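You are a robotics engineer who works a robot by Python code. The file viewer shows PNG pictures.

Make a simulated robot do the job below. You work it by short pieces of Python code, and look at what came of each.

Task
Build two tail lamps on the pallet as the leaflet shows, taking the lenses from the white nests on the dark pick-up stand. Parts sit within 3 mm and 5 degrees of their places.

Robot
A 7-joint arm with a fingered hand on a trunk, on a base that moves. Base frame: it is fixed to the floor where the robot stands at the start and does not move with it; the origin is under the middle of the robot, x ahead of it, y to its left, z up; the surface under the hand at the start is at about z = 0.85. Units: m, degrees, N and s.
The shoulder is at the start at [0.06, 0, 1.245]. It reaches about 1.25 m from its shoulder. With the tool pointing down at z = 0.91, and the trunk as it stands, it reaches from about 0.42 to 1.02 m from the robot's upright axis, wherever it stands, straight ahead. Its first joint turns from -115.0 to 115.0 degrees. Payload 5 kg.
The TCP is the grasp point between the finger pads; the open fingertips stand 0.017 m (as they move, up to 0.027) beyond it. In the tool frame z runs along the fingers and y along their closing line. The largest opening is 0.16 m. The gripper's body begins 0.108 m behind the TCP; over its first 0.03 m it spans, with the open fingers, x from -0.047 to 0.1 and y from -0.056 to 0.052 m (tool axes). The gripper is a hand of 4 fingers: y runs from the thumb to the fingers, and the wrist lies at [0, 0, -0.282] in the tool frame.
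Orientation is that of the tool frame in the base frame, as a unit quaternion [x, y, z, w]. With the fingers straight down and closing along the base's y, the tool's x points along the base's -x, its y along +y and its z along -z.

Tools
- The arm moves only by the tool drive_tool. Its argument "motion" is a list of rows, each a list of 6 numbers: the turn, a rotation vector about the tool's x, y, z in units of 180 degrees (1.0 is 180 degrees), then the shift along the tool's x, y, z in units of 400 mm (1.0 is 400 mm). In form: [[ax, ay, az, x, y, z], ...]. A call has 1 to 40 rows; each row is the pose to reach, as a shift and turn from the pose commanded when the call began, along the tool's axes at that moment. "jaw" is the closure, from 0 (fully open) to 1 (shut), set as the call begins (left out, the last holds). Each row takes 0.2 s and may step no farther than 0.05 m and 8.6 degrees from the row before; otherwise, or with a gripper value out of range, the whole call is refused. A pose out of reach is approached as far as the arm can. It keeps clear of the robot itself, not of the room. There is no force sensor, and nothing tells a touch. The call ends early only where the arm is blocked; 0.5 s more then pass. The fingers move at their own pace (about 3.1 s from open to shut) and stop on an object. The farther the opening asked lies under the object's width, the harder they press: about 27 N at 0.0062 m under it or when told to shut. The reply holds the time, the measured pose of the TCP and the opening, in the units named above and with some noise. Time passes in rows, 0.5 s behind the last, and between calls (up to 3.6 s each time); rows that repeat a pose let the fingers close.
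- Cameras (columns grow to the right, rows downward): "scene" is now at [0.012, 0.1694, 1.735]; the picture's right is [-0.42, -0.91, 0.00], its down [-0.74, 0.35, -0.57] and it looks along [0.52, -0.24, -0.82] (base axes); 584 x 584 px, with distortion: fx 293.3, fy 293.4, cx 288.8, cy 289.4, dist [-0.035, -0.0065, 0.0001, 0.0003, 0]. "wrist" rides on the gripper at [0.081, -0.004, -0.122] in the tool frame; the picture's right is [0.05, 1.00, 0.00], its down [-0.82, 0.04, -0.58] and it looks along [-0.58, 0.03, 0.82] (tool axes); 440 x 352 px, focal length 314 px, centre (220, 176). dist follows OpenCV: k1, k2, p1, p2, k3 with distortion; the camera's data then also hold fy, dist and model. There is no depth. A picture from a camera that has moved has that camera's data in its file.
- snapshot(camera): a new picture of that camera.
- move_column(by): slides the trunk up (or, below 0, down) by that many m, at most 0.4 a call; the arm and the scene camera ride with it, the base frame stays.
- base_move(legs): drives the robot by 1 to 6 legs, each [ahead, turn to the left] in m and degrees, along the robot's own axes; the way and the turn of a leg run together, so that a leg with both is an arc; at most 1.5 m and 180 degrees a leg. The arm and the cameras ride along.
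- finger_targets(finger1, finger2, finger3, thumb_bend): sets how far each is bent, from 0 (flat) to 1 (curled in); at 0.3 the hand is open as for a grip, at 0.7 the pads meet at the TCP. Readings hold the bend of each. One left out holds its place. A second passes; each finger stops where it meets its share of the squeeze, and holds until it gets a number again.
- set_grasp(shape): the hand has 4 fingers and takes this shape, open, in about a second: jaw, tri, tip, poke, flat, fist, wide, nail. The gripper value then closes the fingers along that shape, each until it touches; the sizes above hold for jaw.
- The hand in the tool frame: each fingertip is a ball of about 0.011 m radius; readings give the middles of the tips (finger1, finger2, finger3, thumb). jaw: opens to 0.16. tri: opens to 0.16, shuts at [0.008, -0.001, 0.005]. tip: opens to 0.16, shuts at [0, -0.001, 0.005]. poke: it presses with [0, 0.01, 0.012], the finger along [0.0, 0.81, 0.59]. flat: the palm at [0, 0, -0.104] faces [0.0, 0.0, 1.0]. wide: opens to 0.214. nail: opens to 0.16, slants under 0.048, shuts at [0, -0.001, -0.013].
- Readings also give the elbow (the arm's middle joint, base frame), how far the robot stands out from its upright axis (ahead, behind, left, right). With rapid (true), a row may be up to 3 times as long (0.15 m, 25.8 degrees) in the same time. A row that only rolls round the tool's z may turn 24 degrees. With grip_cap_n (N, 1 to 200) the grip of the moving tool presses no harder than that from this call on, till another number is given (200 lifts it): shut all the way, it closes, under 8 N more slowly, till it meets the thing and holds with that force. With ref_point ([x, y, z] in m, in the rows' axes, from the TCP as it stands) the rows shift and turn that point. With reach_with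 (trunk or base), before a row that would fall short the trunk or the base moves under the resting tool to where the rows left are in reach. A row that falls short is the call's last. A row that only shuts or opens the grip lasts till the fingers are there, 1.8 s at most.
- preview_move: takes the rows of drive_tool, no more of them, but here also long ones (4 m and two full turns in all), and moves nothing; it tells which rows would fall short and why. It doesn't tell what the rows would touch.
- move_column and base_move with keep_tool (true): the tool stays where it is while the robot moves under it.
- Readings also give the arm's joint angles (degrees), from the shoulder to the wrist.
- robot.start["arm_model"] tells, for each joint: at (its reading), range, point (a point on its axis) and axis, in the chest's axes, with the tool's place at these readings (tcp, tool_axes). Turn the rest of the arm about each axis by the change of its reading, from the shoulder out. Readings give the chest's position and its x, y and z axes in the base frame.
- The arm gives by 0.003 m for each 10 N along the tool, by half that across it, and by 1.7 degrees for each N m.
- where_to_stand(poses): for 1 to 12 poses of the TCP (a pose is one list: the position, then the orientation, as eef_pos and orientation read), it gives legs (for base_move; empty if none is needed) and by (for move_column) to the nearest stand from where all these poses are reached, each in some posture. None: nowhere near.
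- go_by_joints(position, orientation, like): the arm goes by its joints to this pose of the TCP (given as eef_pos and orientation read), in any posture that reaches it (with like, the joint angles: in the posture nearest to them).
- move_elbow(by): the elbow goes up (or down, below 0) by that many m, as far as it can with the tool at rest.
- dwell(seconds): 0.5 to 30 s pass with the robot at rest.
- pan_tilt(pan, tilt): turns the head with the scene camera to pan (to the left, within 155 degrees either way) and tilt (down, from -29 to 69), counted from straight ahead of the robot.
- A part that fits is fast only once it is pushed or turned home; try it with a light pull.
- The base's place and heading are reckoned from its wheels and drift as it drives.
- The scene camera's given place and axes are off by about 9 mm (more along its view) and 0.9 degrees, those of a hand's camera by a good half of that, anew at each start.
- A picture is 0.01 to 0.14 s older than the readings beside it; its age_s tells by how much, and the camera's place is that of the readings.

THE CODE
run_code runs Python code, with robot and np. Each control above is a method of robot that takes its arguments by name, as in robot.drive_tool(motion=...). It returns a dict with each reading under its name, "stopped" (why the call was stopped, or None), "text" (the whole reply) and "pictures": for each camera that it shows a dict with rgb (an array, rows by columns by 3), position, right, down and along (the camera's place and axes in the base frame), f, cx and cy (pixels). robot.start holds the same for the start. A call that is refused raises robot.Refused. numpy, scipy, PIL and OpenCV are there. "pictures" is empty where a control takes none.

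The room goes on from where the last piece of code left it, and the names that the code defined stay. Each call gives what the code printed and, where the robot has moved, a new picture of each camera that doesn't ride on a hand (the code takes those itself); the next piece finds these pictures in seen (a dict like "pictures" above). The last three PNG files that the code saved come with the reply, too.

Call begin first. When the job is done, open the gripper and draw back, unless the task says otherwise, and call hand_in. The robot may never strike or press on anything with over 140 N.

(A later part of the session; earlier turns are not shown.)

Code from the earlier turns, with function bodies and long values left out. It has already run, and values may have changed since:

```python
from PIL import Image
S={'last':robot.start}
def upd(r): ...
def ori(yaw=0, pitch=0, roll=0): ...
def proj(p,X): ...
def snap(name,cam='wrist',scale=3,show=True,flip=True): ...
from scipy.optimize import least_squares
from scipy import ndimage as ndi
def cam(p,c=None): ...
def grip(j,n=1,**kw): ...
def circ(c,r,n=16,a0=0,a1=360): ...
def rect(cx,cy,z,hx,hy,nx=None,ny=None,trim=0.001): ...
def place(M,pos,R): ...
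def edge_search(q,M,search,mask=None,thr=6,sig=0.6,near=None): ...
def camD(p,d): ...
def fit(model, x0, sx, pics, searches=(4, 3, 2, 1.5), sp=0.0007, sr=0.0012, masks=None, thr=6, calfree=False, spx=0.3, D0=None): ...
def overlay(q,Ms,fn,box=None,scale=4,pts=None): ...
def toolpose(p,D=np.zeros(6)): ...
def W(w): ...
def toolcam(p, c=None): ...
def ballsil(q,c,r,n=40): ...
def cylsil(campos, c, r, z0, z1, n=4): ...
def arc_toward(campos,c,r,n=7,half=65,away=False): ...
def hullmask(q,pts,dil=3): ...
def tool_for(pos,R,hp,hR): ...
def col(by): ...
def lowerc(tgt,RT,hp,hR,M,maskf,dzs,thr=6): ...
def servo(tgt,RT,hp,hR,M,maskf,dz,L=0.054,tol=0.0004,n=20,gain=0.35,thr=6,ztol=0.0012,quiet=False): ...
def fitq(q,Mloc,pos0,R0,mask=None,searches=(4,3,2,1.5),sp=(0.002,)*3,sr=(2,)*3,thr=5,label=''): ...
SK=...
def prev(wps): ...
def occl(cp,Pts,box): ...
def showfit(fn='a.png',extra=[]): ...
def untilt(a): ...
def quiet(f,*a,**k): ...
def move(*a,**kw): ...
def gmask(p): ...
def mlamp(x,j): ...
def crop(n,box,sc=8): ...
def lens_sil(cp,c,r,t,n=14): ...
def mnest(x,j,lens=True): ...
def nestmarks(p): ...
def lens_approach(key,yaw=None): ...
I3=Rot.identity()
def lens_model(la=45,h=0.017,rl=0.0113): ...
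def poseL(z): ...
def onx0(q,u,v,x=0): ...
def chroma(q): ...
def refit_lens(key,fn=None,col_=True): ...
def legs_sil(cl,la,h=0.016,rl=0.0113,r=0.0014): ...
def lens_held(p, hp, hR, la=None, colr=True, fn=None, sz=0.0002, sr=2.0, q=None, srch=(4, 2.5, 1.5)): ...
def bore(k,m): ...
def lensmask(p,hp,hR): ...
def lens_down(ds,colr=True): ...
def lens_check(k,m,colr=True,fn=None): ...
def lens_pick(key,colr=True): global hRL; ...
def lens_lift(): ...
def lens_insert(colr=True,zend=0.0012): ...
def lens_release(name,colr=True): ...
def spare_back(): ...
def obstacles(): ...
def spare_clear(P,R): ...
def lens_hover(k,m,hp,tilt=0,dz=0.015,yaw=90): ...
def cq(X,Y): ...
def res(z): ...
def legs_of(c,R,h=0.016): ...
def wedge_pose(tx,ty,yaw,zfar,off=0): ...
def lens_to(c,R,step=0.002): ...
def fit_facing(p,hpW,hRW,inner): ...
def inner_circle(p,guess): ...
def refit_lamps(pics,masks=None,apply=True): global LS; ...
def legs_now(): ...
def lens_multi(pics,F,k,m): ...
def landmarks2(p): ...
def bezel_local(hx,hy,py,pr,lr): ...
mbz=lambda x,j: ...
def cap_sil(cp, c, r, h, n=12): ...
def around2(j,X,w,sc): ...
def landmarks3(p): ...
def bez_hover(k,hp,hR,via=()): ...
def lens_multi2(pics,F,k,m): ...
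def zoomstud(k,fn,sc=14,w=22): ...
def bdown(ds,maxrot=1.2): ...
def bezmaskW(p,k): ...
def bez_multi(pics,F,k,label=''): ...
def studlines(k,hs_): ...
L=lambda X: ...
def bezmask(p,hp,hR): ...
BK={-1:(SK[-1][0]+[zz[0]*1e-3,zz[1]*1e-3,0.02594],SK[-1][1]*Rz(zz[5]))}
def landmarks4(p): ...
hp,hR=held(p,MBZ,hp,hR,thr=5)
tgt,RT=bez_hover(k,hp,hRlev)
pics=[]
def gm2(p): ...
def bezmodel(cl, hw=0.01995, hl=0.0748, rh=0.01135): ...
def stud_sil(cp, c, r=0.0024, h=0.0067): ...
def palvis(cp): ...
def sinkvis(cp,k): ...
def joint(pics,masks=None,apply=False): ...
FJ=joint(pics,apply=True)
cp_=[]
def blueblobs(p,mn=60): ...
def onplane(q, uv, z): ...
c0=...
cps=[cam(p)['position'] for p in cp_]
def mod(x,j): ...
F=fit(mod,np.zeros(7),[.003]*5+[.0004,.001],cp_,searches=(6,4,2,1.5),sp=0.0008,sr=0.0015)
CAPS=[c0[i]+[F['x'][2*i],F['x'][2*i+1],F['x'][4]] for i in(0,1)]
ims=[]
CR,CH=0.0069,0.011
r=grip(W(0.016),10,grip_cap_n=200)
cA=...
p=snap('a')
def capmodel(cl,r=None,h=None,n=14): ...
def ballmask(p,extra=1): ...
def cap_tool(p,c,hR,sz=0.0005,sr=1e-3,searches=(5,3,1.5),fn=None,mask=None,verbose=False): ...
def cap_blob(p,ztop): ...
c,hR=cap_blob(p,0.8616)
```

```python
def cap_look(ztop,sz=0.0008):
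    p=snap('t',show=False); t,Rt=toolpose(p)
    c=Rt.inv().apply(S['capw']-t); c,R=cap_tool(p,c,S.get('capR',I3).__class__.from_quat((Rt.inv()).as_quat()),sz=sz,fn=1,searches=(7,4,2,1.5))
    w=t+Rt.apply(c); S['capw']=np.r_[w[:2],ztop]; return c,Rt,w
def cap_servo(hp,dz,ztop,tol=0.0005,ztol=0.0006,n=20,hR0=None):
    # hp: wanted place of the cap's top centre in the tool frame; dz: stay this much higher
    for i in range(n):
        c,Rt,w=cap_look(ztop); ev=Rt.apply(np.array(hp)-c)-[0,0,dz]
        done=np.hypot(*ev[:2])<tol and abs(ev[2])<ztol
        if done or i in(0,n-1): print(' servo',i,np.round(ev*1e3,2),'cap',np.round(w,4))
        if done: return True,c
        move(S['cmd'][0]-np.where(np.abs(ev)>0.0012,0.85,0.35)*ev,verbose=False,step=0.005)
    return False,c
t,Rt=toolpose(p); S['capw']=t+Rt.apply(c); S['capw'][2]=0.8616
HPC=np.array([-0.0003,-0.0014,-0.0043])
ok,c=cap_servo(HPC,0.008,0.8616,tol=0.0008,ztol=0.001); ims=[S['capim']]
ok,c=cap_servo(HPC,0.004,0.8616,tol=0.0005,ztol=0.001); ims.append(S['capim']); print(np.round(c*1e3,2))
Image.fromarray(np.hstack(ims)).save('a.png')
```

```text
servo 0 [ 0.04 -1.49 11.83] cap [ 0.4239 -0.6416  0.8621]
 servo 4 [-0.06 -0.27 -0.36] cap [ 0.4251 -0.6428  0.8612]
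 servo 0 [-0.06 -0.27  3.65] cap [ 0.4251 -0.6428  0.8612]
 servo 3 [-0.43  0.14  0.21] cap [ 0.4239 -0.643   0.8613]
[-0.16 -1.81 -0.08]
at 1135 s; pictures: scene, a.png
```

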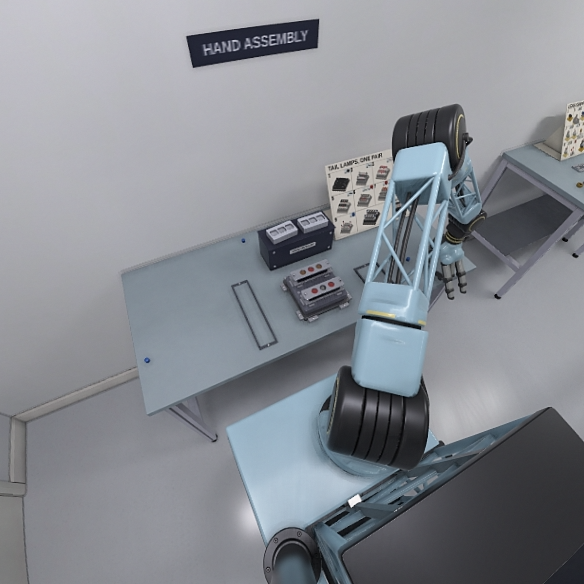

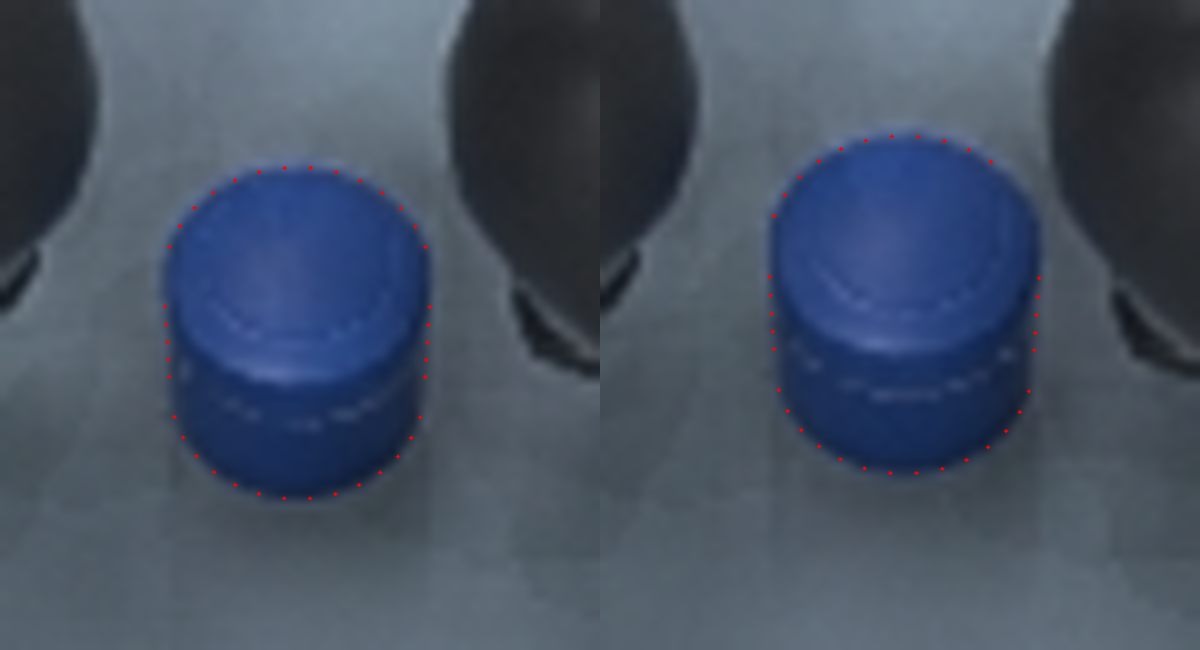

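```python
S['col']=0
def ccol(d):
    r=col(d); S['col']+=d; return r
ccol(0.002); r=grip(W(0.010),4); print(r['width'],r['fingertips'][1],r['fingertips'][3])
ims=[]
for d in(0,-0.002,-0.002,-0.002):
    if d: ccol(d)
    c,Rt,w=cap_look(0.8616); print(np.round(c*1e3,2)); ims.append(crop('t',(185,160,255,225),7))
Image.fromarray(np.hstack(ims)).save('a.png')
```

```text
0.0094 [-0.0005, 0.0151, -0.0113] [-0.0009, -0.0176, -0.0147]
[-0.13 -1.88  1.27]
[ 0.73 -1.37 -1.04]
[ 0.57 -1.34 -2.83]
[ 0.66 -1.61 -4.4 ]
at 1139 s; pictures: scene, a.png
```

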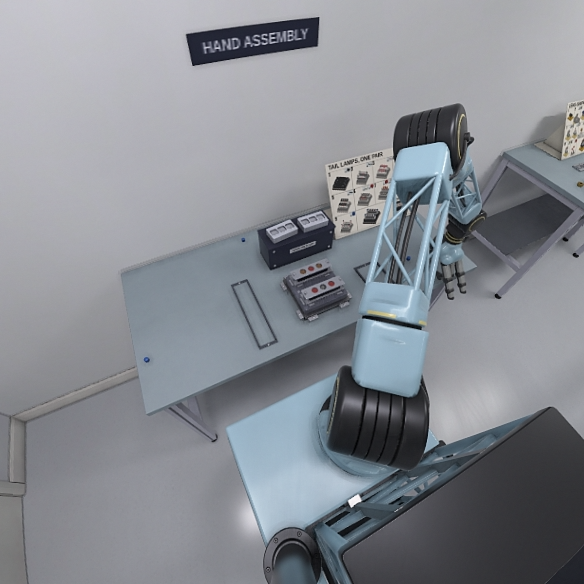

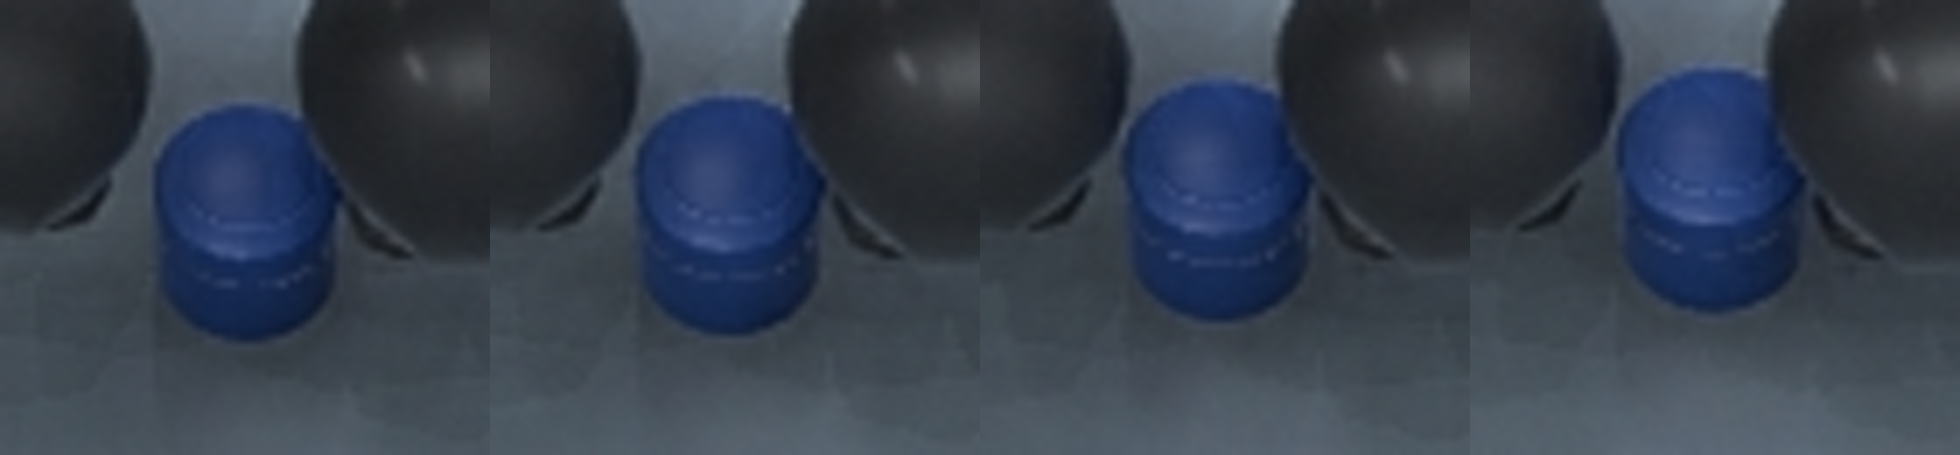

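```python
r=grip(1.0,3,grip_cap_n=4); print(r['width'],r['fingertips'])
ims=[]
def held_look(sr=1e-3,sz=0.0005):
    p=snap('t',show=False); c,R=cap_tool(p,S['hc'][0],S['hc'][1],sz=sz,sr=sr,fn=1,searches=(4,2.5,1.5)); return p,c,R
S['hc']=(c,Rt.inv())
for d in(0,0.002,0.004):
    if d: ccol(d)
    p,c,R=held_look(); print(np.round(c*1e3,2),S['last']['width']); ims.append(np.vstack([crop('t',(190,160,250,225),10),S['capim']]))
Image.fromarray(np.hstack(ims)).save('a.png')
```

```text
0.0056 [[0.0301, 0.1072, -0.0009], [-0.0001, 0.0128, -0.0111], [-0.0305, 0.1068, -0.0009], [-0.0005, -0.0162, -0.0143]]
[ 0.63 -0.99 -4.37] 0.0056
[ 0.76 -1.39 -4.4 ] 0.0055
[ 0.74 -1.11 -4.4 ] 0.0055
at 1141 s; pictures: scene, a.png
```

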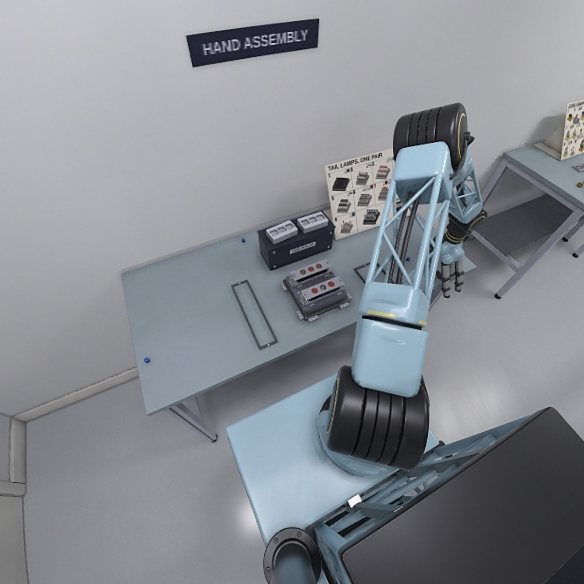

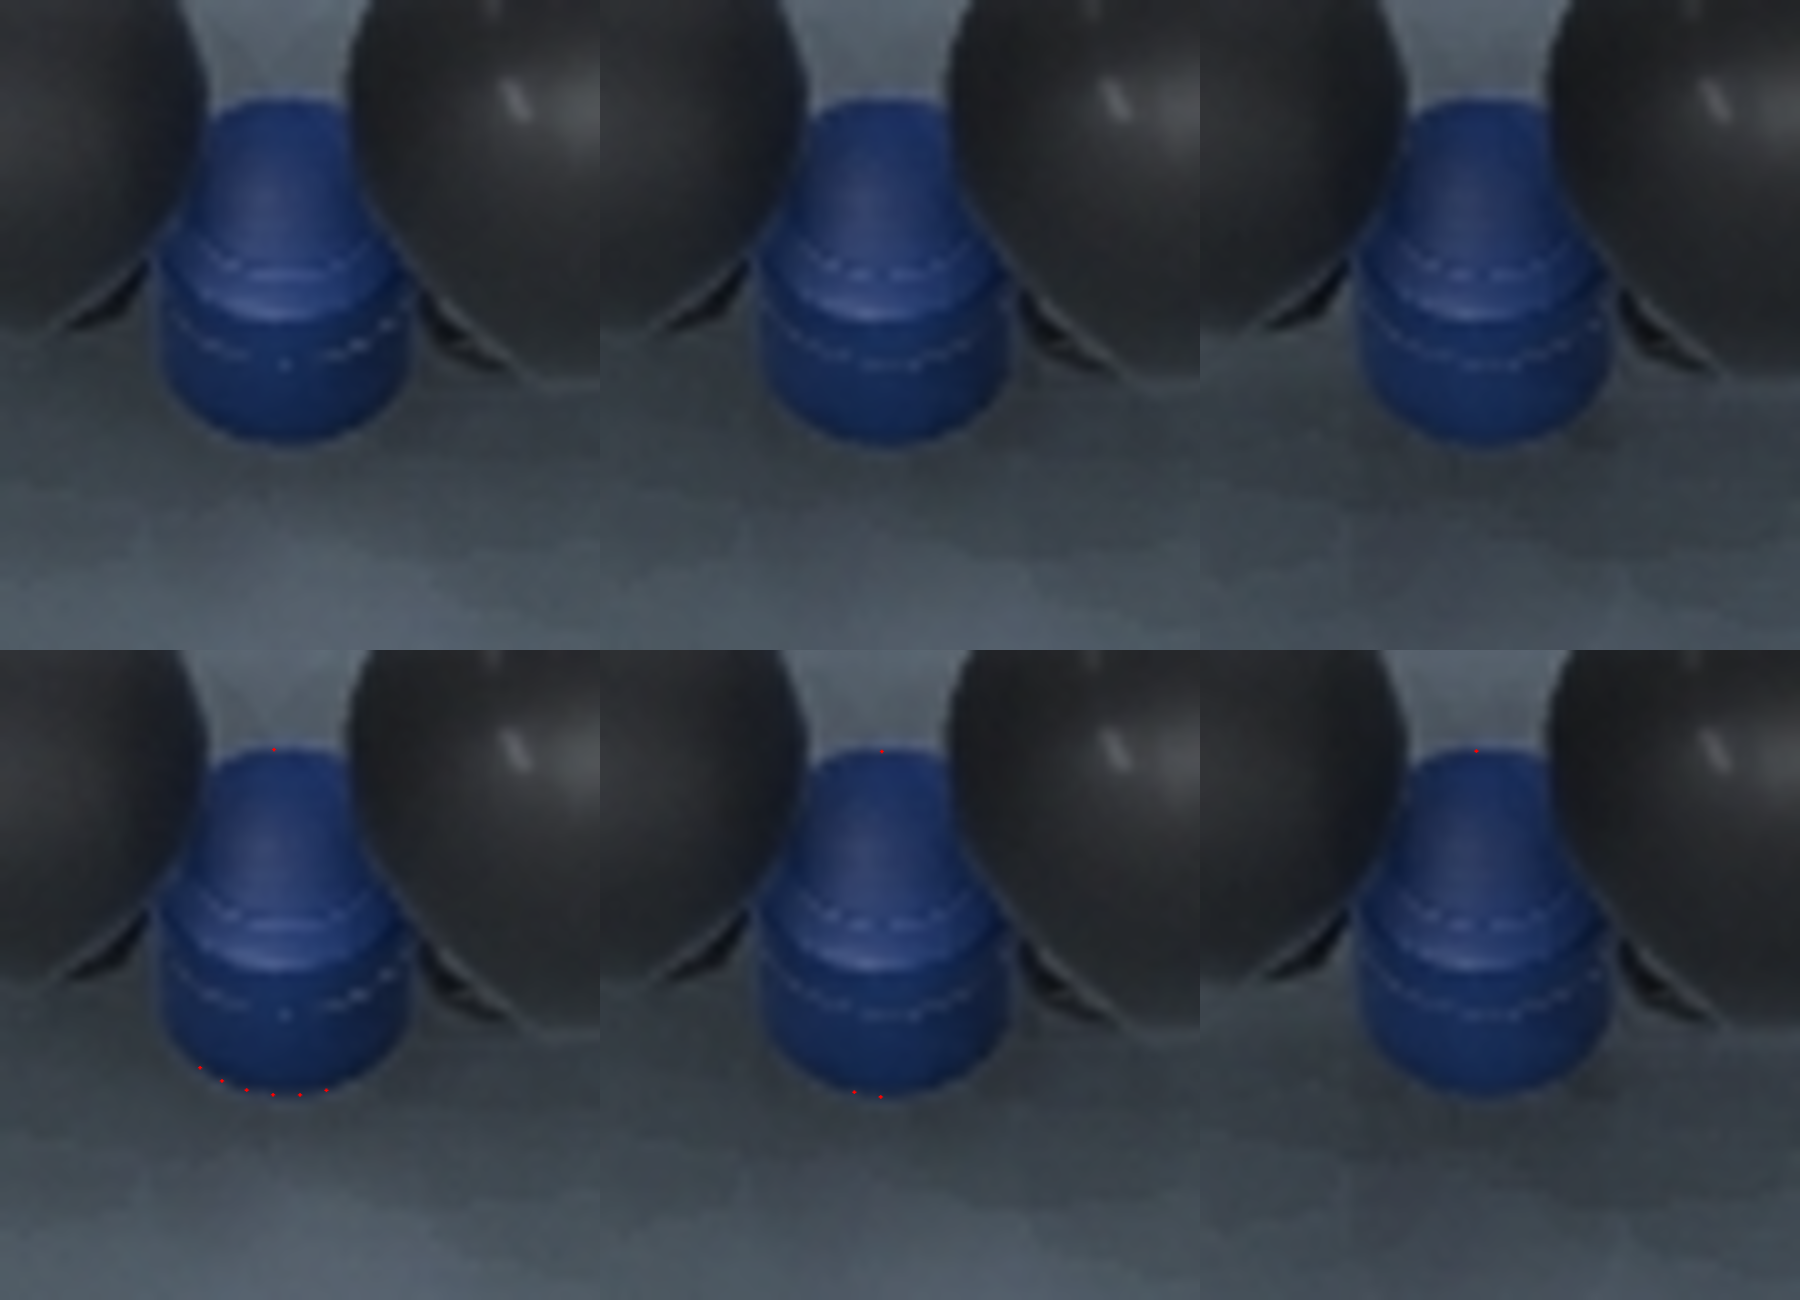

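```python
def ballmask(p,extra=1):
    q=toolcam(p); ft=np.array(p['reading']['fingertips']); m=np.zeros((352,440),bool)
    for i,r_ in((1,0.0112),(3,0.0132)):
        sg=-1 if i==3 else 1; c=ft[i]*[0,1,1]
        m|=hullmask(q,np.vstack([ballsil(q,c,r_,24)[:,:3],ballsil(q,c+[0,sg*0.02,0],r_,24)[:,:3]]),extra)
    return m
def bluech(q):
    q=dict(q); im=q['rgb'].astype(np.float32); g=np.clip(128+2*(im[...,2]-0.5*(im[...,0]+im[...,1])-30),0,255); q['rgb']=np.repeat(g[...,None],3,2); return q
r=grip(1.0,2,grip_cap_n=6); print(r['width'],r['fingertips'])
p,c,R=held_look(); print(np.round(c*1e3,2)); im0=S['capim']
col(-S['col']); S['col']=0 if False else S['col']
```

```text
0.0055 [[0.0304, 0.0973, 0.0024], [-0.0001, 0.0128, -0.0111], [-0.0294, 0.1068, -0.0008], [-0.0005, -0.0162, -0.0143]]
[ 0.65 -0.91 -4.33]
at 1143 s; pictures: scene
```

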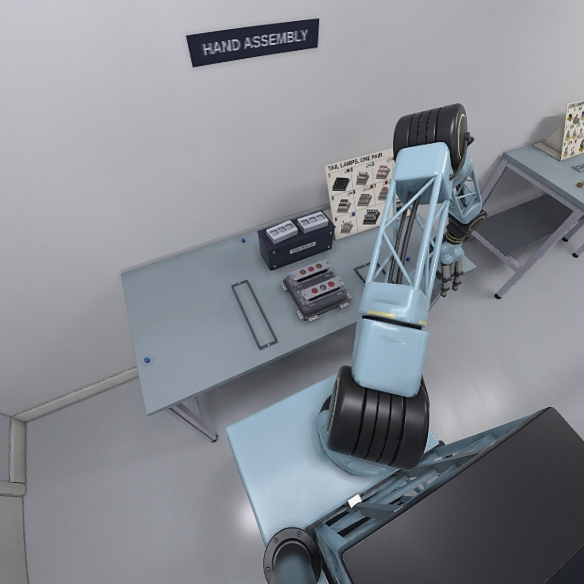

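```python
S['col']=0
move(S['cmd'][0]+[0,0,0.03],step=0.008); move(S['cmd'][0]+[0,0,0.10],step=0.025,hold=1)
p,c,R=held_look(); print(np.round(c*1e3,2)); Image.fromarray(np.hstack([im0,S['capim']])).save('a.png')
def stud(k,s): return SK[k][0]+SK[k][1].apply([0,s*0.0681,0])+[0,0,BK[k][0][2]-SK[k][0][2]]
CAPD={}
def obstacles():
    o=[]
    for k_,(c_,R_) in BK.items():
        g=np.array([[x,y,0] for x in np.linspace(-.02,.02,21) for y in np.linspace(-.075,.075,76)]); o.append(R_.apply(g)+c_)
        o.append(place(rect(0,0,0,.022,.075,20,60),*SK[k_])[:,:3])
        for s_ in(-1,1): o.append(circ(stud(k_,s_)+[0,0,0.013 if (k_,s_) in CAPD else 0.007],0.007 if (k_,s_) in CAPD else 0.0025,12)[:,:3])
    return np.vstack(o)
for k_,s_,ys in((1,-1,(90,110,120,130)),(1,1,(90,70,60,50,0)),(-1,1,(90,)),(-1,-1,(90,))):
    for y in ys:
        P=stud(k_,s_)+[0,0,0.011-0.0044]; print(k_,s_,y,spare_clear(P,ori(y)),prev([([0.55,-0.3,1.03],ori(90)),(P+[0,0,.05],ori(y)),(P,ori(y))])[:40].split('\n')[0])
```

```text
t=1144.0 pos=[0.422, -0.6424, 0.8905] yaw/pitch/roll=[90.0, -0.0, -0.3] w=0.0055 stopped=None j=[39.0, 57.8, -32.5, 90.2, -139.0, -44.3, -89.7] err mm [-2.4  0.5 -1.2]
t=1145.3 pos=[0.4237, -0.6445, 0.9919] yaw/pitch/roll=[90.0, -0.0, -0.3] w=0.0055 stopped=None j=[36.6, 50.6, -36.5, 90.3, -143.5, -51.3, -86.6] err mm [-0.7 -1.6  0.2]
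[ 0.62 -0.9  -4.34]
1 -1 90 [ 12.9 -10.2] every row is in reach
1 -1 110 [ 40.2 -10.1] every row is in reach
1 -1 120 [51.4  2.4] every row is in reach
1 -1 130 [58.3 15.8] every row is in reach
1 1 90 [-9.  10.9] every row is in reach
1 1 70 [-8.9 38.4] every row is in reach
1 1 60 [ 1.6 49.6] every row is in reach
1 1 50 [15.3 57.8] every row is in reach
1 1 0 [59.3 58.1] every row is in reach
-1 1 90 [47.5 51. ] every row is in reach
-1 -1 90 [51.5 46.4] every row is in reach
at 1145 s; pictures: scene, a.png
```

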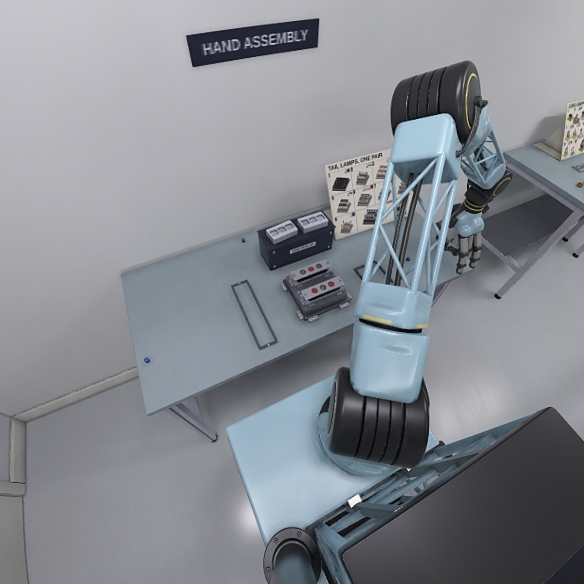

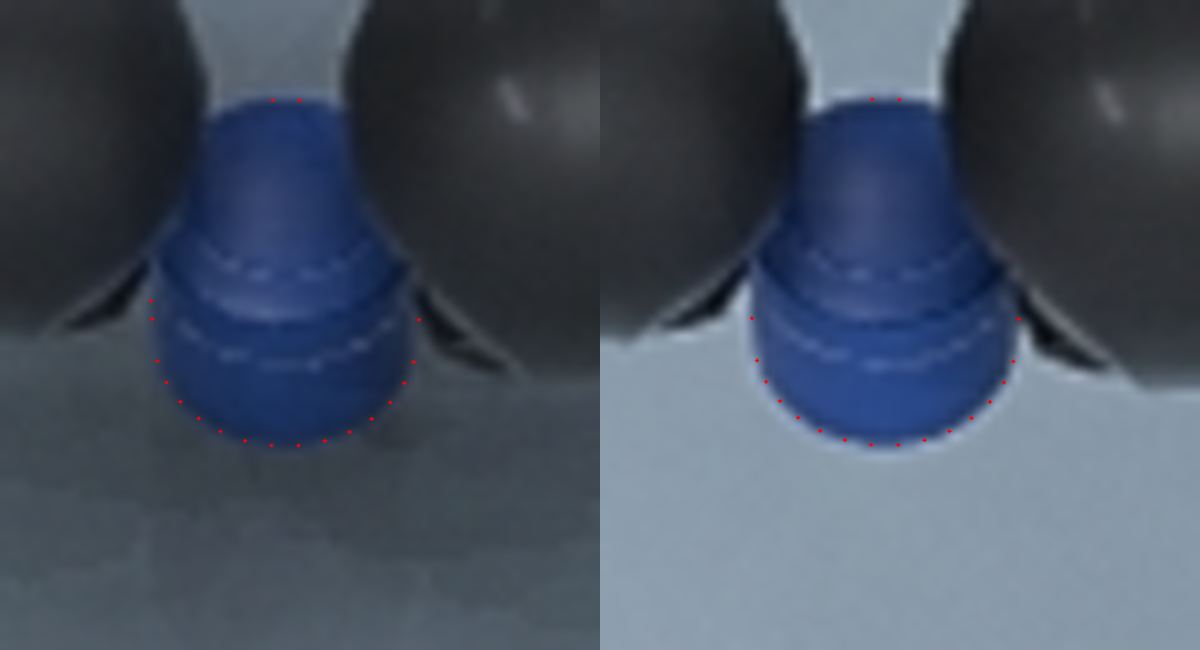

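```python
def landmarks5(p):
    cp=cam(p)['position']; o=[palvis(cp)]; B=bezmodel(None,0.01988,0.07476,0.0113)
    for k_ in(1,-1):
        o.append(place(B,*BK[k_])); sv=sinkvis(cp,k_)
        if len(sv): o.append(place(sv,*SK[k_]))
    M=np.vstack(o); m=np.zeros(len(M),bool)
    for k_ in(1,-1):
        for s_ in(1,-1):
            h=(.008,.008,.008) if (k_,s_) in CAPD else (.003,.003,.0045)
            m|=occl(cp,M[:,:3],(stud(k_,s_)+[0,0,h[2]-.001],I3,h))
    return M[~m]
def capmask(p,hp,hR):
    pts=np.vstack([circ((0,0,z),0.0073,12)[:,:3] for z in(0.001,-CH)]); return hullmask(toolcam(p),hR.apply(pts)+hp,2)
def cap_hover(k,s,yaw,via=None,dz=0.022):
    global tgt,RT,hp,hR
    hp=S['hc'][0]; Rg=ori(yaw); hR=ori(yaw0).inv(); RT=Rg*hR; tgt=stud(k,s)+[0,0,CH]
    Pt,_=tool_for(tgt+[0,0,0.04],RT,hp,hR); p0,R0=S['cmd']; z=max(p0[2],1.02)
    print('clear',spare_clear(Pt-[0,0,0.04],Rg))
    wps=[(np.r_[p0[:2],z+.001],R0)]+(via or [])+[(np.r_[Pt[:2],z],Rg),(Pt,Rg)]
    t=prev(wps+[(Pt-[0,0,0.04],Rg)])
    if 'every row' not in t: print(t); raise RuntimeError('reach')
    move(wps=wps,step=0.025,hold=1); S['track']=None
    ok,e,a=servo(tgt,RT,hp,hR,landmarks5,capmask,0.032,L=0.0,tol=0.0012,quiet=True)
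    if np.degrees(np.hypot(*a[:2]))>0.5: untilt(a)
    ok,e,a=servo(tgt,RT,hp,hR,landmarks5,capmask,dz,L=0.0,tol=0.0008,quiet=True)
    return e,a
yaw0=90; S['hc']=(c,ori(90).inv()); k,s=-1,1
e,a=cap_hover(k,s,90); showfit(extra=[stud_sil(S['p']['position'],stud(k,s))])
```

```text
clear [48.3 51.9]
t=1150.9 pos=[0.4954, -0.1181, 0.9815] yaw/pitch/roll=[90.2, -0.0, 0.0] w=0.005 stopped=None j=[-16.5, 29.5, -36.2, 134.6, -139.5, -26.6, -53.4] err mm [-2.3  2.5 -3. ]
 servo 0 [-3.76  2.23 39.22] [0.05 0.06 0.12] end 4.38 0.16 214
 servo 1 [-0.23  0.08 33.03] [0.12 0.07 0.17] end 0.25 0.19 224
 servo 0 [-0.22  0.09 33.03] [0.13 0.08 0.16] end 0.24 0.2 224
 servo 4 [-0.17 -0.06 21.34] [0.1  0.04 0.13] end 0.18 0.17 217
at 1154 s; pictures: scene, a.png
```

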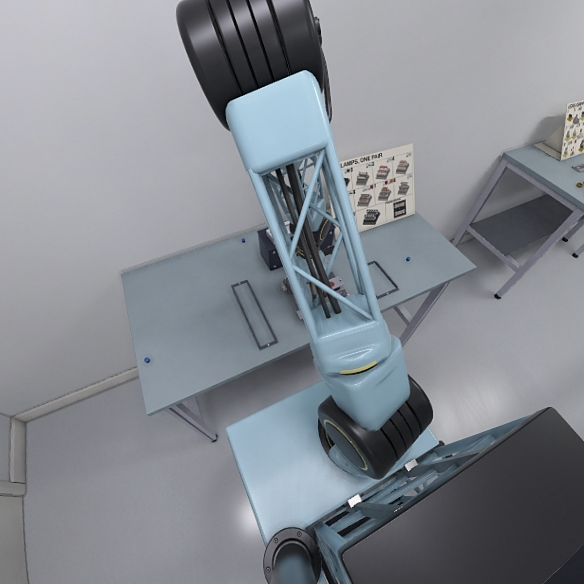

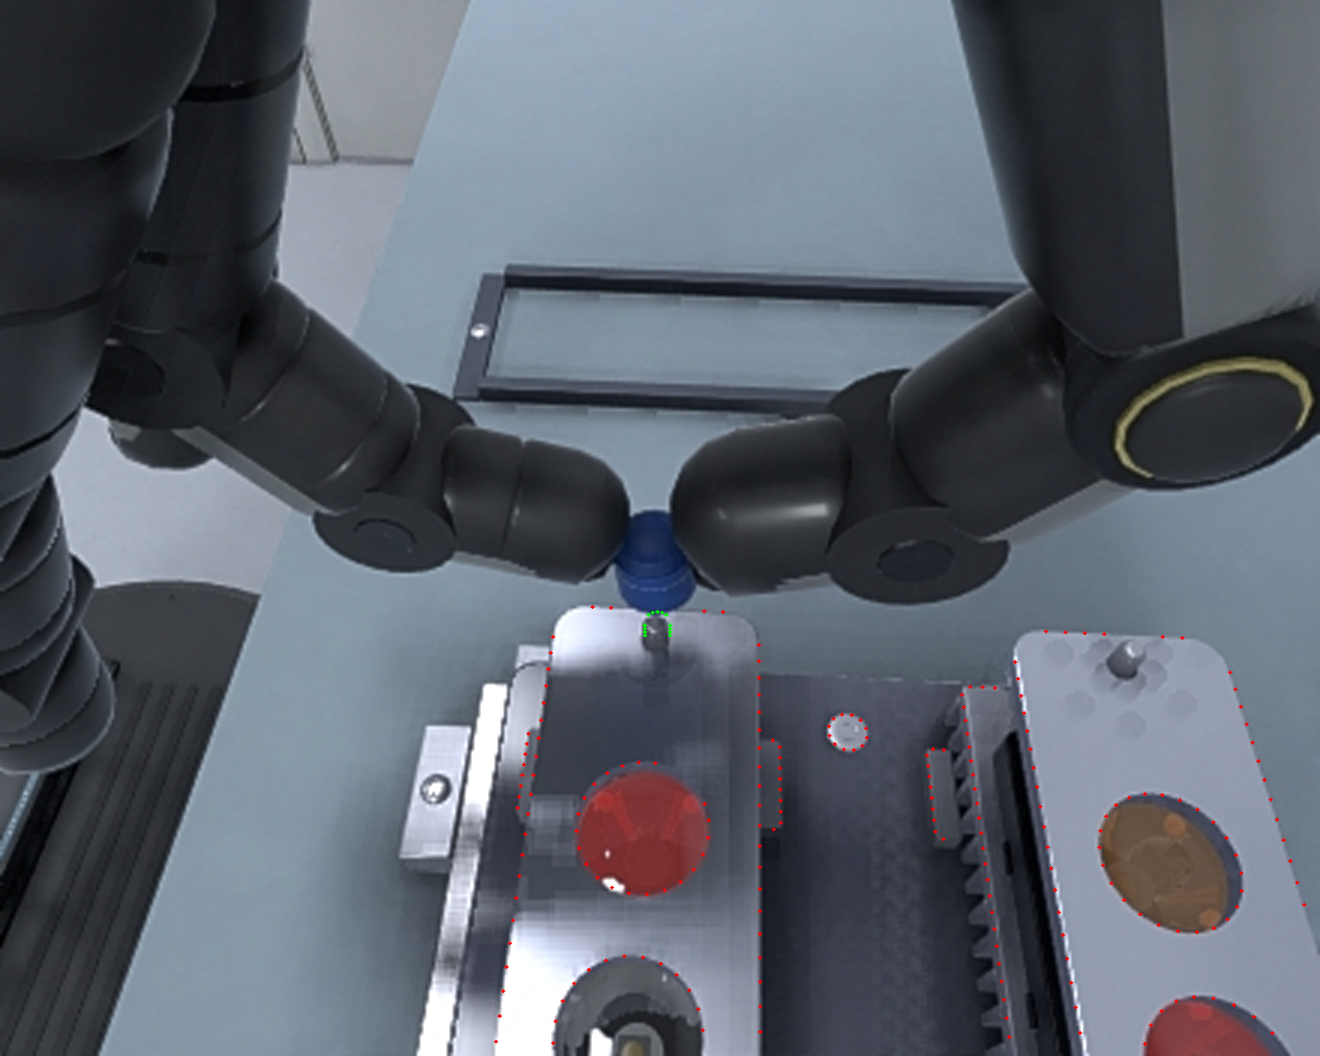

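```python
def studview(k,s,fn='b.png',sc=14,box=(195,185,243,233)):
    q=camD(S['p'],S['F']['D'][0]); c_=stud(k,s); cp=q['position']
    M=np.vstack([cylsil(cp,c_,0.0024,c_[2]+0.0005,c_[2]+0.005,5),circ(c_+[0,0,0.0062],0.0016,12),arc_toward(cp,c_,0.0024,7,80)])
    t_,Rt_=S['true']; C=place(capmodel(hR.inv().apply(toolcam(S['p'])['position']-hp)),t_+Rt_.apply(hp),Rt_*hR)
    im=np.hstack([overlay(q,[M,C,S['M']],None,box=box,scale=sc),overlay(q,[M[:1]*9],None,box=box,scale=sc)])
    if fn: Image.fromarray(im).save(fn)
    return im
c,R=cap_tool(S['p'],hp,hR,sz=1e-6,searches=(3,1.5),verbose=True); hp=c
studview(k,s,sc=18)
q=camD(S['p'],S['F']['D'][0]); m=gmask(S['p'])|capmask(S['p'],hp,hR)
po=fitq(q,bezmodel(None,0.01988,0.07476,0.0113),*BK[k],mask=m,sp=(.001,.001,1e-6),sr=(1e-3,1e-3,.5),searches=(2,1.5))
```

```text
dpos [ 0.13 -0.09 -0.  ] drot [0. 0. 0.] rms 0.121 22 / 38
 dpos [-0.03  0.    0.  ] drot [-0.    0.   -0.06] rms 0.123 79 / 168
at 1154 s; pictures: b.png
```

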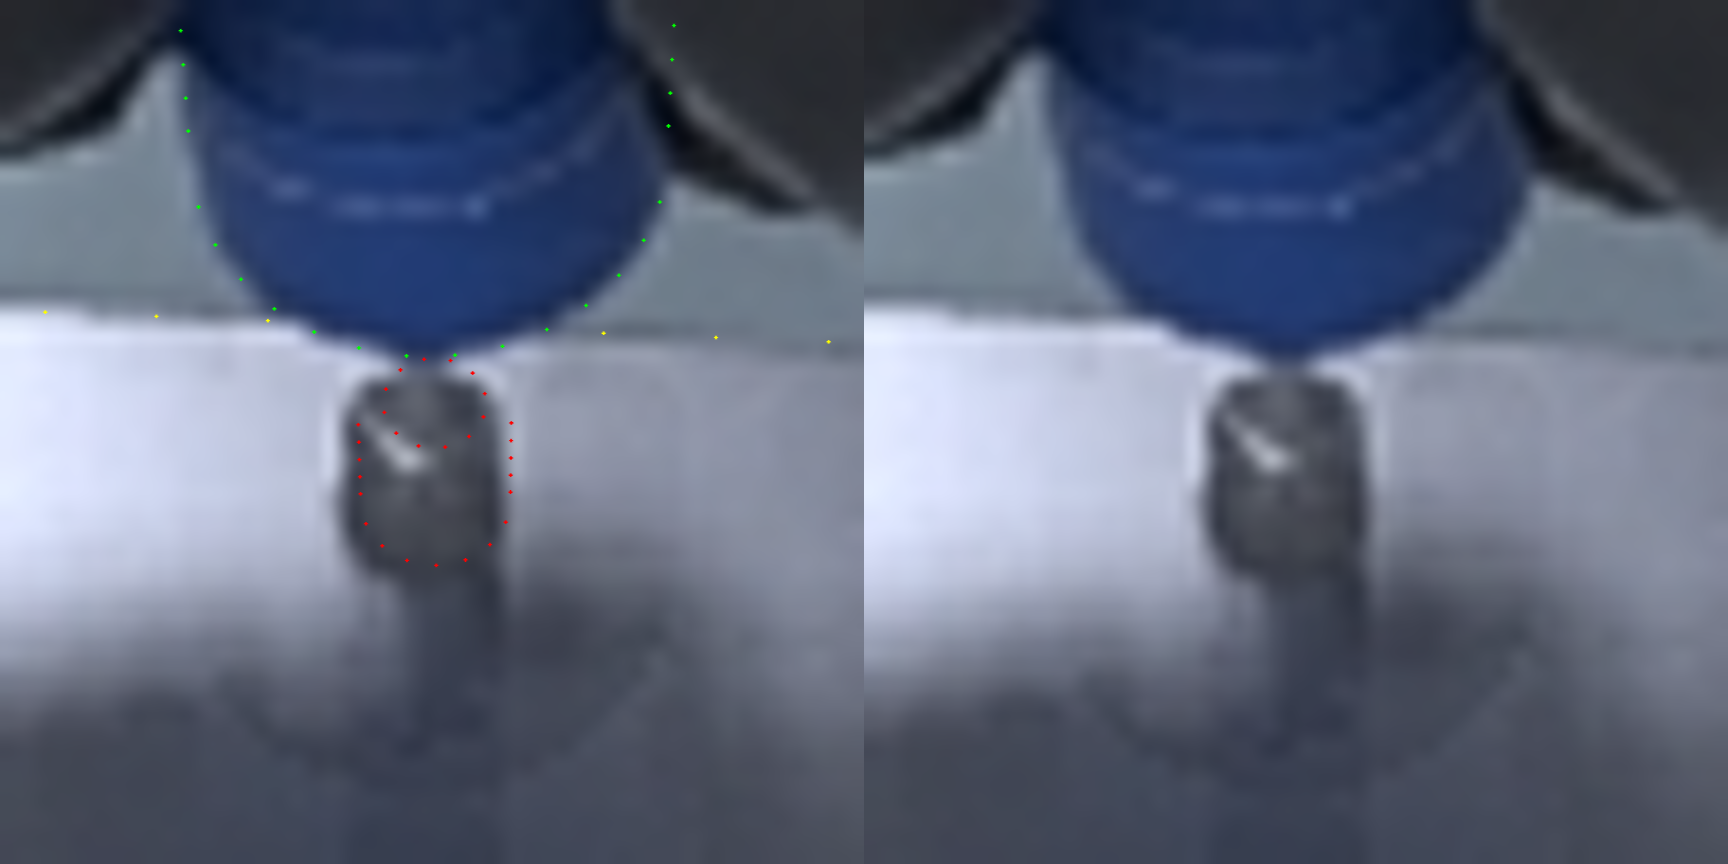

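```python
def stud_fit(qs,ms,c0,verbose=True,top=True,sp=0.001):
    z=np.zeros(4); sd=np.array([sp,sp,0.0001,0.0006])
    def mod(z,q):
        w=z*sd; c_=c0+[w[0],w[1],0]; cp=q['position']; o=[cylsil(cp,c_,0.00245+w[2],c_[2]+0.002,c_[2]+0.0048,4)]
        if top: o.append(arc_toward(cp,c_+[0,0,0.0058+w[3]],0.002,4,50,away=True))
        return np.vstack(o)
    for srch in(2,1.5,1.2):
        E=[edge_search(q,mod(z,q),srch,m_,5) for q,m_ in zip(qs,ms)]
        def res(z):
            o=np.concatenate([((proj(q,mod(z,q)[ok,:3])-e[ok])*nr[ok]).sum(1)/.3 for q,(e,nr,ok,_) in zip(qs,E) if ok.any()])
            return np.r_[np.sign(o)*np.sqrt(np.log1p(o*o)),z]
        o=least_squares(res,z,method='lm'); z=o.x
    w=z*sd
    if verbose: print('stud',np.round(w*1e3,2),'n',len(o.fun)-4,'rms',round(np.median(np.abs(o.fun[:-4]))*.3,2))
    return c0+[w[0],w[1],0],[mod(z,q) for q in qs]
qs=[camD(p,FJ['D'][j]) for j,p in enumerate(pics)]; ms=[gmask(p) for p in pics]; rows=[]; STUD={}
for k_ in(-1,1):
    for s_ in(1,-1):
        c0=stud(k_,s_); c1,mods=stud_fit(qs,ms,c0); STUD[k_,s_]=c1
        print(k_,s_,'in bezel axes',np.round(BK[k_][1].inv().apply(c1-BK[k_][0])*1e3,2)); row=[]
        for q,M in zip(qs,mods):
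            u,v=(np.array([440,352])-proj(q,c1+[0,0,.003])[0]).astype(int)
            row.append(overlay(q,[M],None,box=(u-11,v-11,u+11,v+11),scale=14) if 11<=u<=429 and 11<=v<=341 else np.zeros((308,308,3),np.uint8))
        rows.append(np.hstack(row))
Image.fromarray(np.vstack(rows)).save('a.png')
q=camD(S['p'],S['F']['D'][0]); c1,_=stud_fit([q],[capmask(S['p'],hp,hR)],STUD[k,s],top=False)
```

```text
stud [-0.29 -0.87  0.09 -0.72] n 60 rms 0.14
-1 1 in bezel axes [ 0.12 67.3   0.37]
stud [ 0.25 -0.11 -0.22 -0.33] n 33 rms 0.13
-1 -1 in bezel axes [  0.74 -68.14  -0.39]
stud [ 0.17 -0.6   0.08 -0.82] n 57 rms 0.17
1 1 in bezel axes [-0.29 67.78  0.08]
stud [ 0.    0.05  0.11 -1.22] n 36 rms 0.19
1 -1 in bezel axes [ -0.15 -67.77  -0.08]
stud [-0.04 -0.19  0.07  0.  ] n 8 rms 0.06
at 1154 s; pictures: a.png
```

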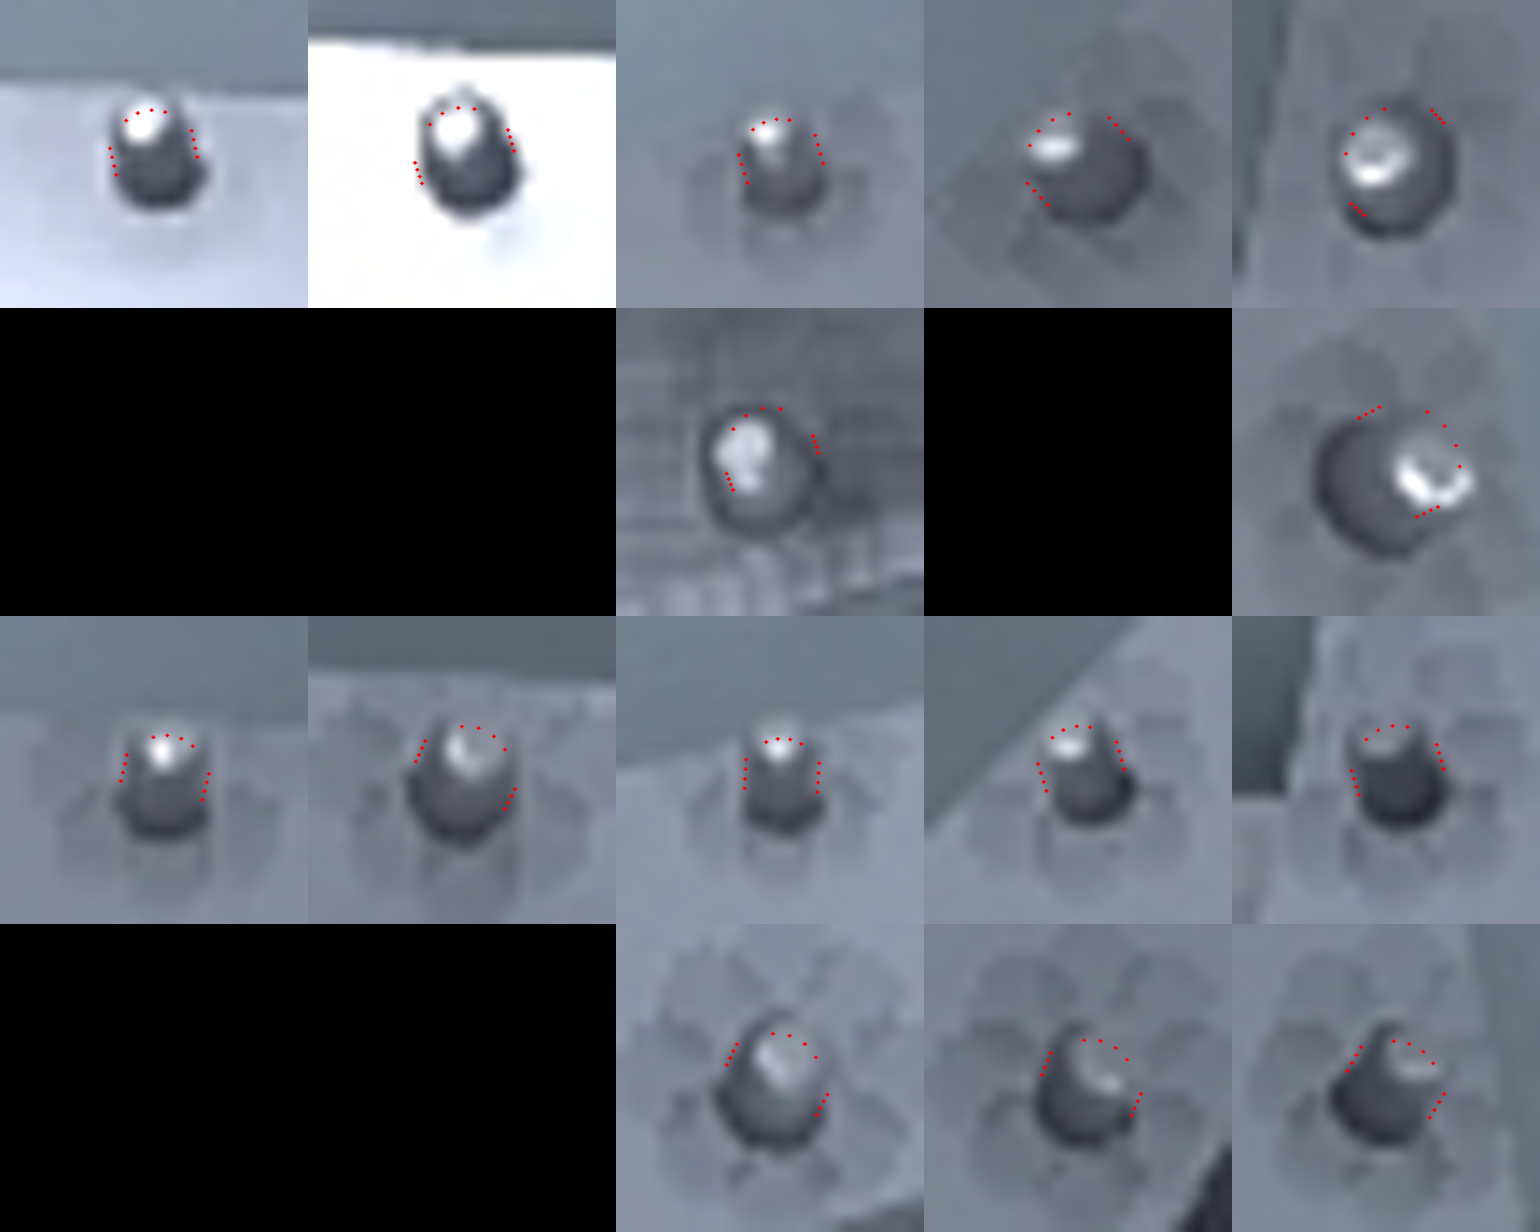

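```python
def stud(k,s): return BK[k][0]+BK[k][1].apply([0,s*0.0679,0])
def cap_track(p,hp,hR):
    c,R=cap_tool(p,hp,hR,sz=1e-6,searches=(3,1.5)); return c,hR
def cap_down(ds,ims=None):
    for d in ds:
        e,a=lowerc(tgt,RT,*S['held'],landmarks5,capmask,[d]); S['col']+=d
        t_,Rt_=S['true']; ez=(t_+Rt_.apply(hp)-tgt)
        print('      held',np.round(S['held'][0]*1e3,2),'tool e',np.round(ez*1e3,2),'col',round(S['col']*1e3,1))
        if ims is not None: ims.append(crop('t',(190,160,250,230),6))
    return e
def strip(ims,fn='a.png',cols=5):
    ims=list(ims)
    if len(ims)>cols:
        while len(ims)%cols: ims.append(np.zeros_like(ims[0]))
    Image.fromarray(np.vstack([np.hstack(ims[i:i+cols]) for i in range(0,len(ims),cols)])).save(fn)
tgt=stud(k,s)+[0,0,CH]; S['held']=(hp,hR); S['track']=cap_track; S['col']=0
ok,e,a=servo(tgt,RT,hp,hR,landmarks5,capmask,0.0100,L=0.0,tol=0.0003,quiet=True,gain=0.3,n=25); hp=S['held'][0]
ims=[crop('t',(190,160,250,230),6)]
if ok: e=cap_down([-0.0015]*2+[-0.001]*2,ims)
strip(ims)
```

```text
servo 0 [ 0.3   0.07 21.71] [0.11 0.03 0.13] end 0.31 0.16 217
 servo 8 [ 0.07 -0.16 10.34] [0.14 0.07 0.15] end 0.17 0.17 210
 col -1.5 [ 0.22 -0.11  9.04] [0.1  0.1  0.14] 0.15 208 0.005 None
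      held [ 0.87 -0.95 -4.34] tool e [ 0.21 -0.06  9.04] col -1.5
 col -1.5 [ 0.09 -0.17  8.18] [0.11 0.09 0.11] 0.16 213 0.005 None
      held [ 0.91 -0.93 -4.34] tool e [ 0.1  -0.09  8.18] col -3.0
 col -1.0 [ 0.39 -0.04  6.72] [0.09 0.12 0.13] 0.17 210 0.005 None
      held [ 0.96 -0.94 -4.34] tool e [0.39 0.1  6.72] col -4.0
 col -1.0 [ 0.32 -0.39  5.92] [0.09 0.11 0.16] 0.17 211 0.005 None
      held [ 1.14 -0.9  -4.34] tool e [ 0.36 -0.07  5.92] col -5.0
at 1160 s; pictures: scene, a.png
```

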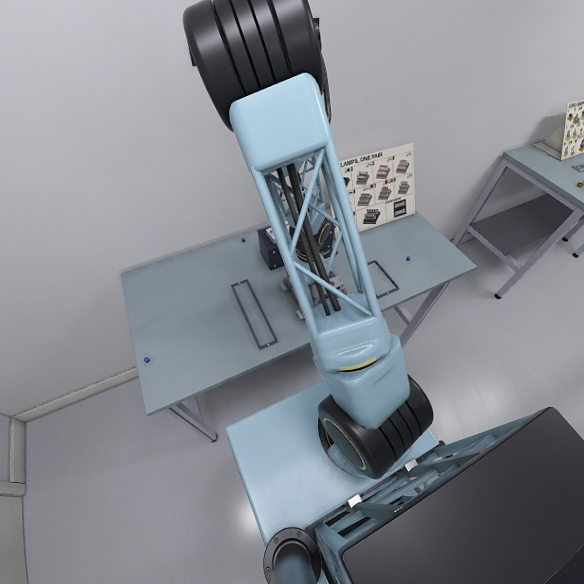

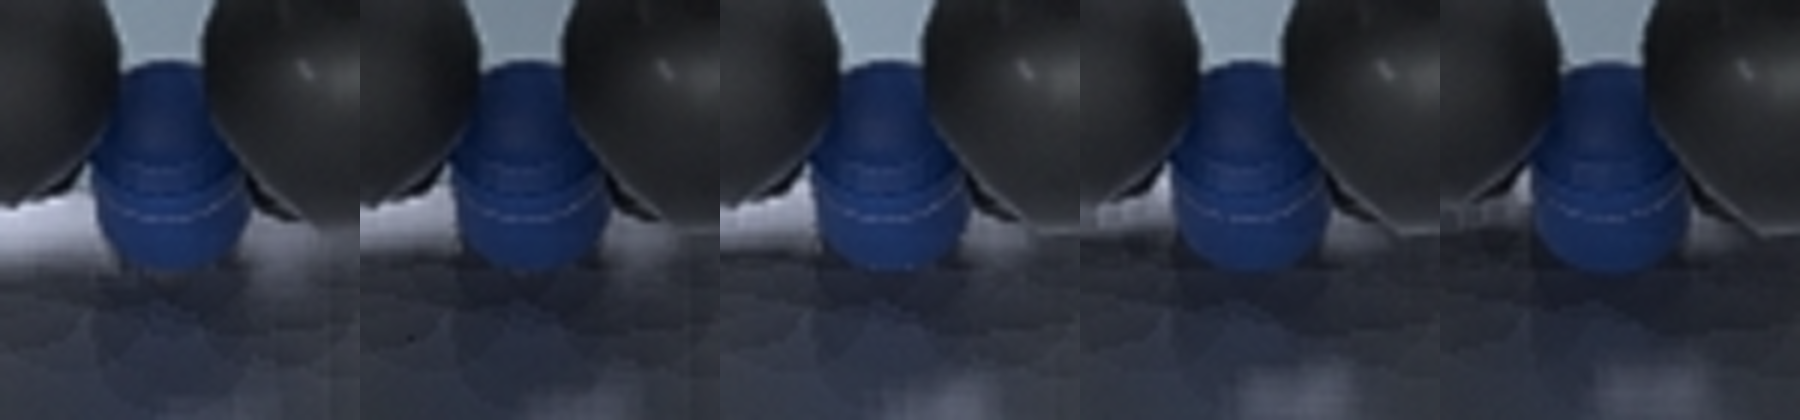

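```python
ims=ims[-2:]; e=cap_down([-0.0008]*3,ims); strip(ims)
```

```text
col -0.8 [ 0.14 -0.41  4.94] [0.1  0.1  0.13] 0.15 203 0.005 None
      held [ 1.09 -0.91 -4.34] tool e [ 0.16 -0.14  4.94] col -5.8
 col -0.8 [ 0.2  -0.44  4.84] [0.1  0.12 0.15] 0.15 206 0.005 None
      held [ 1.12 -0.9  -4.34] tool e [ 0.24 -0.14  4.84] col -6.6
 col -0.8 [ 0.18 -0.47  3.63] [0.09 0.11 0.17] 0.15 202 0.005 None
      held [ 1.13 -0.79 -4.34] tool e [ 0.32 -0.16  3.63] col -7.4
at 1162 s; pictures: scene, a.png
```

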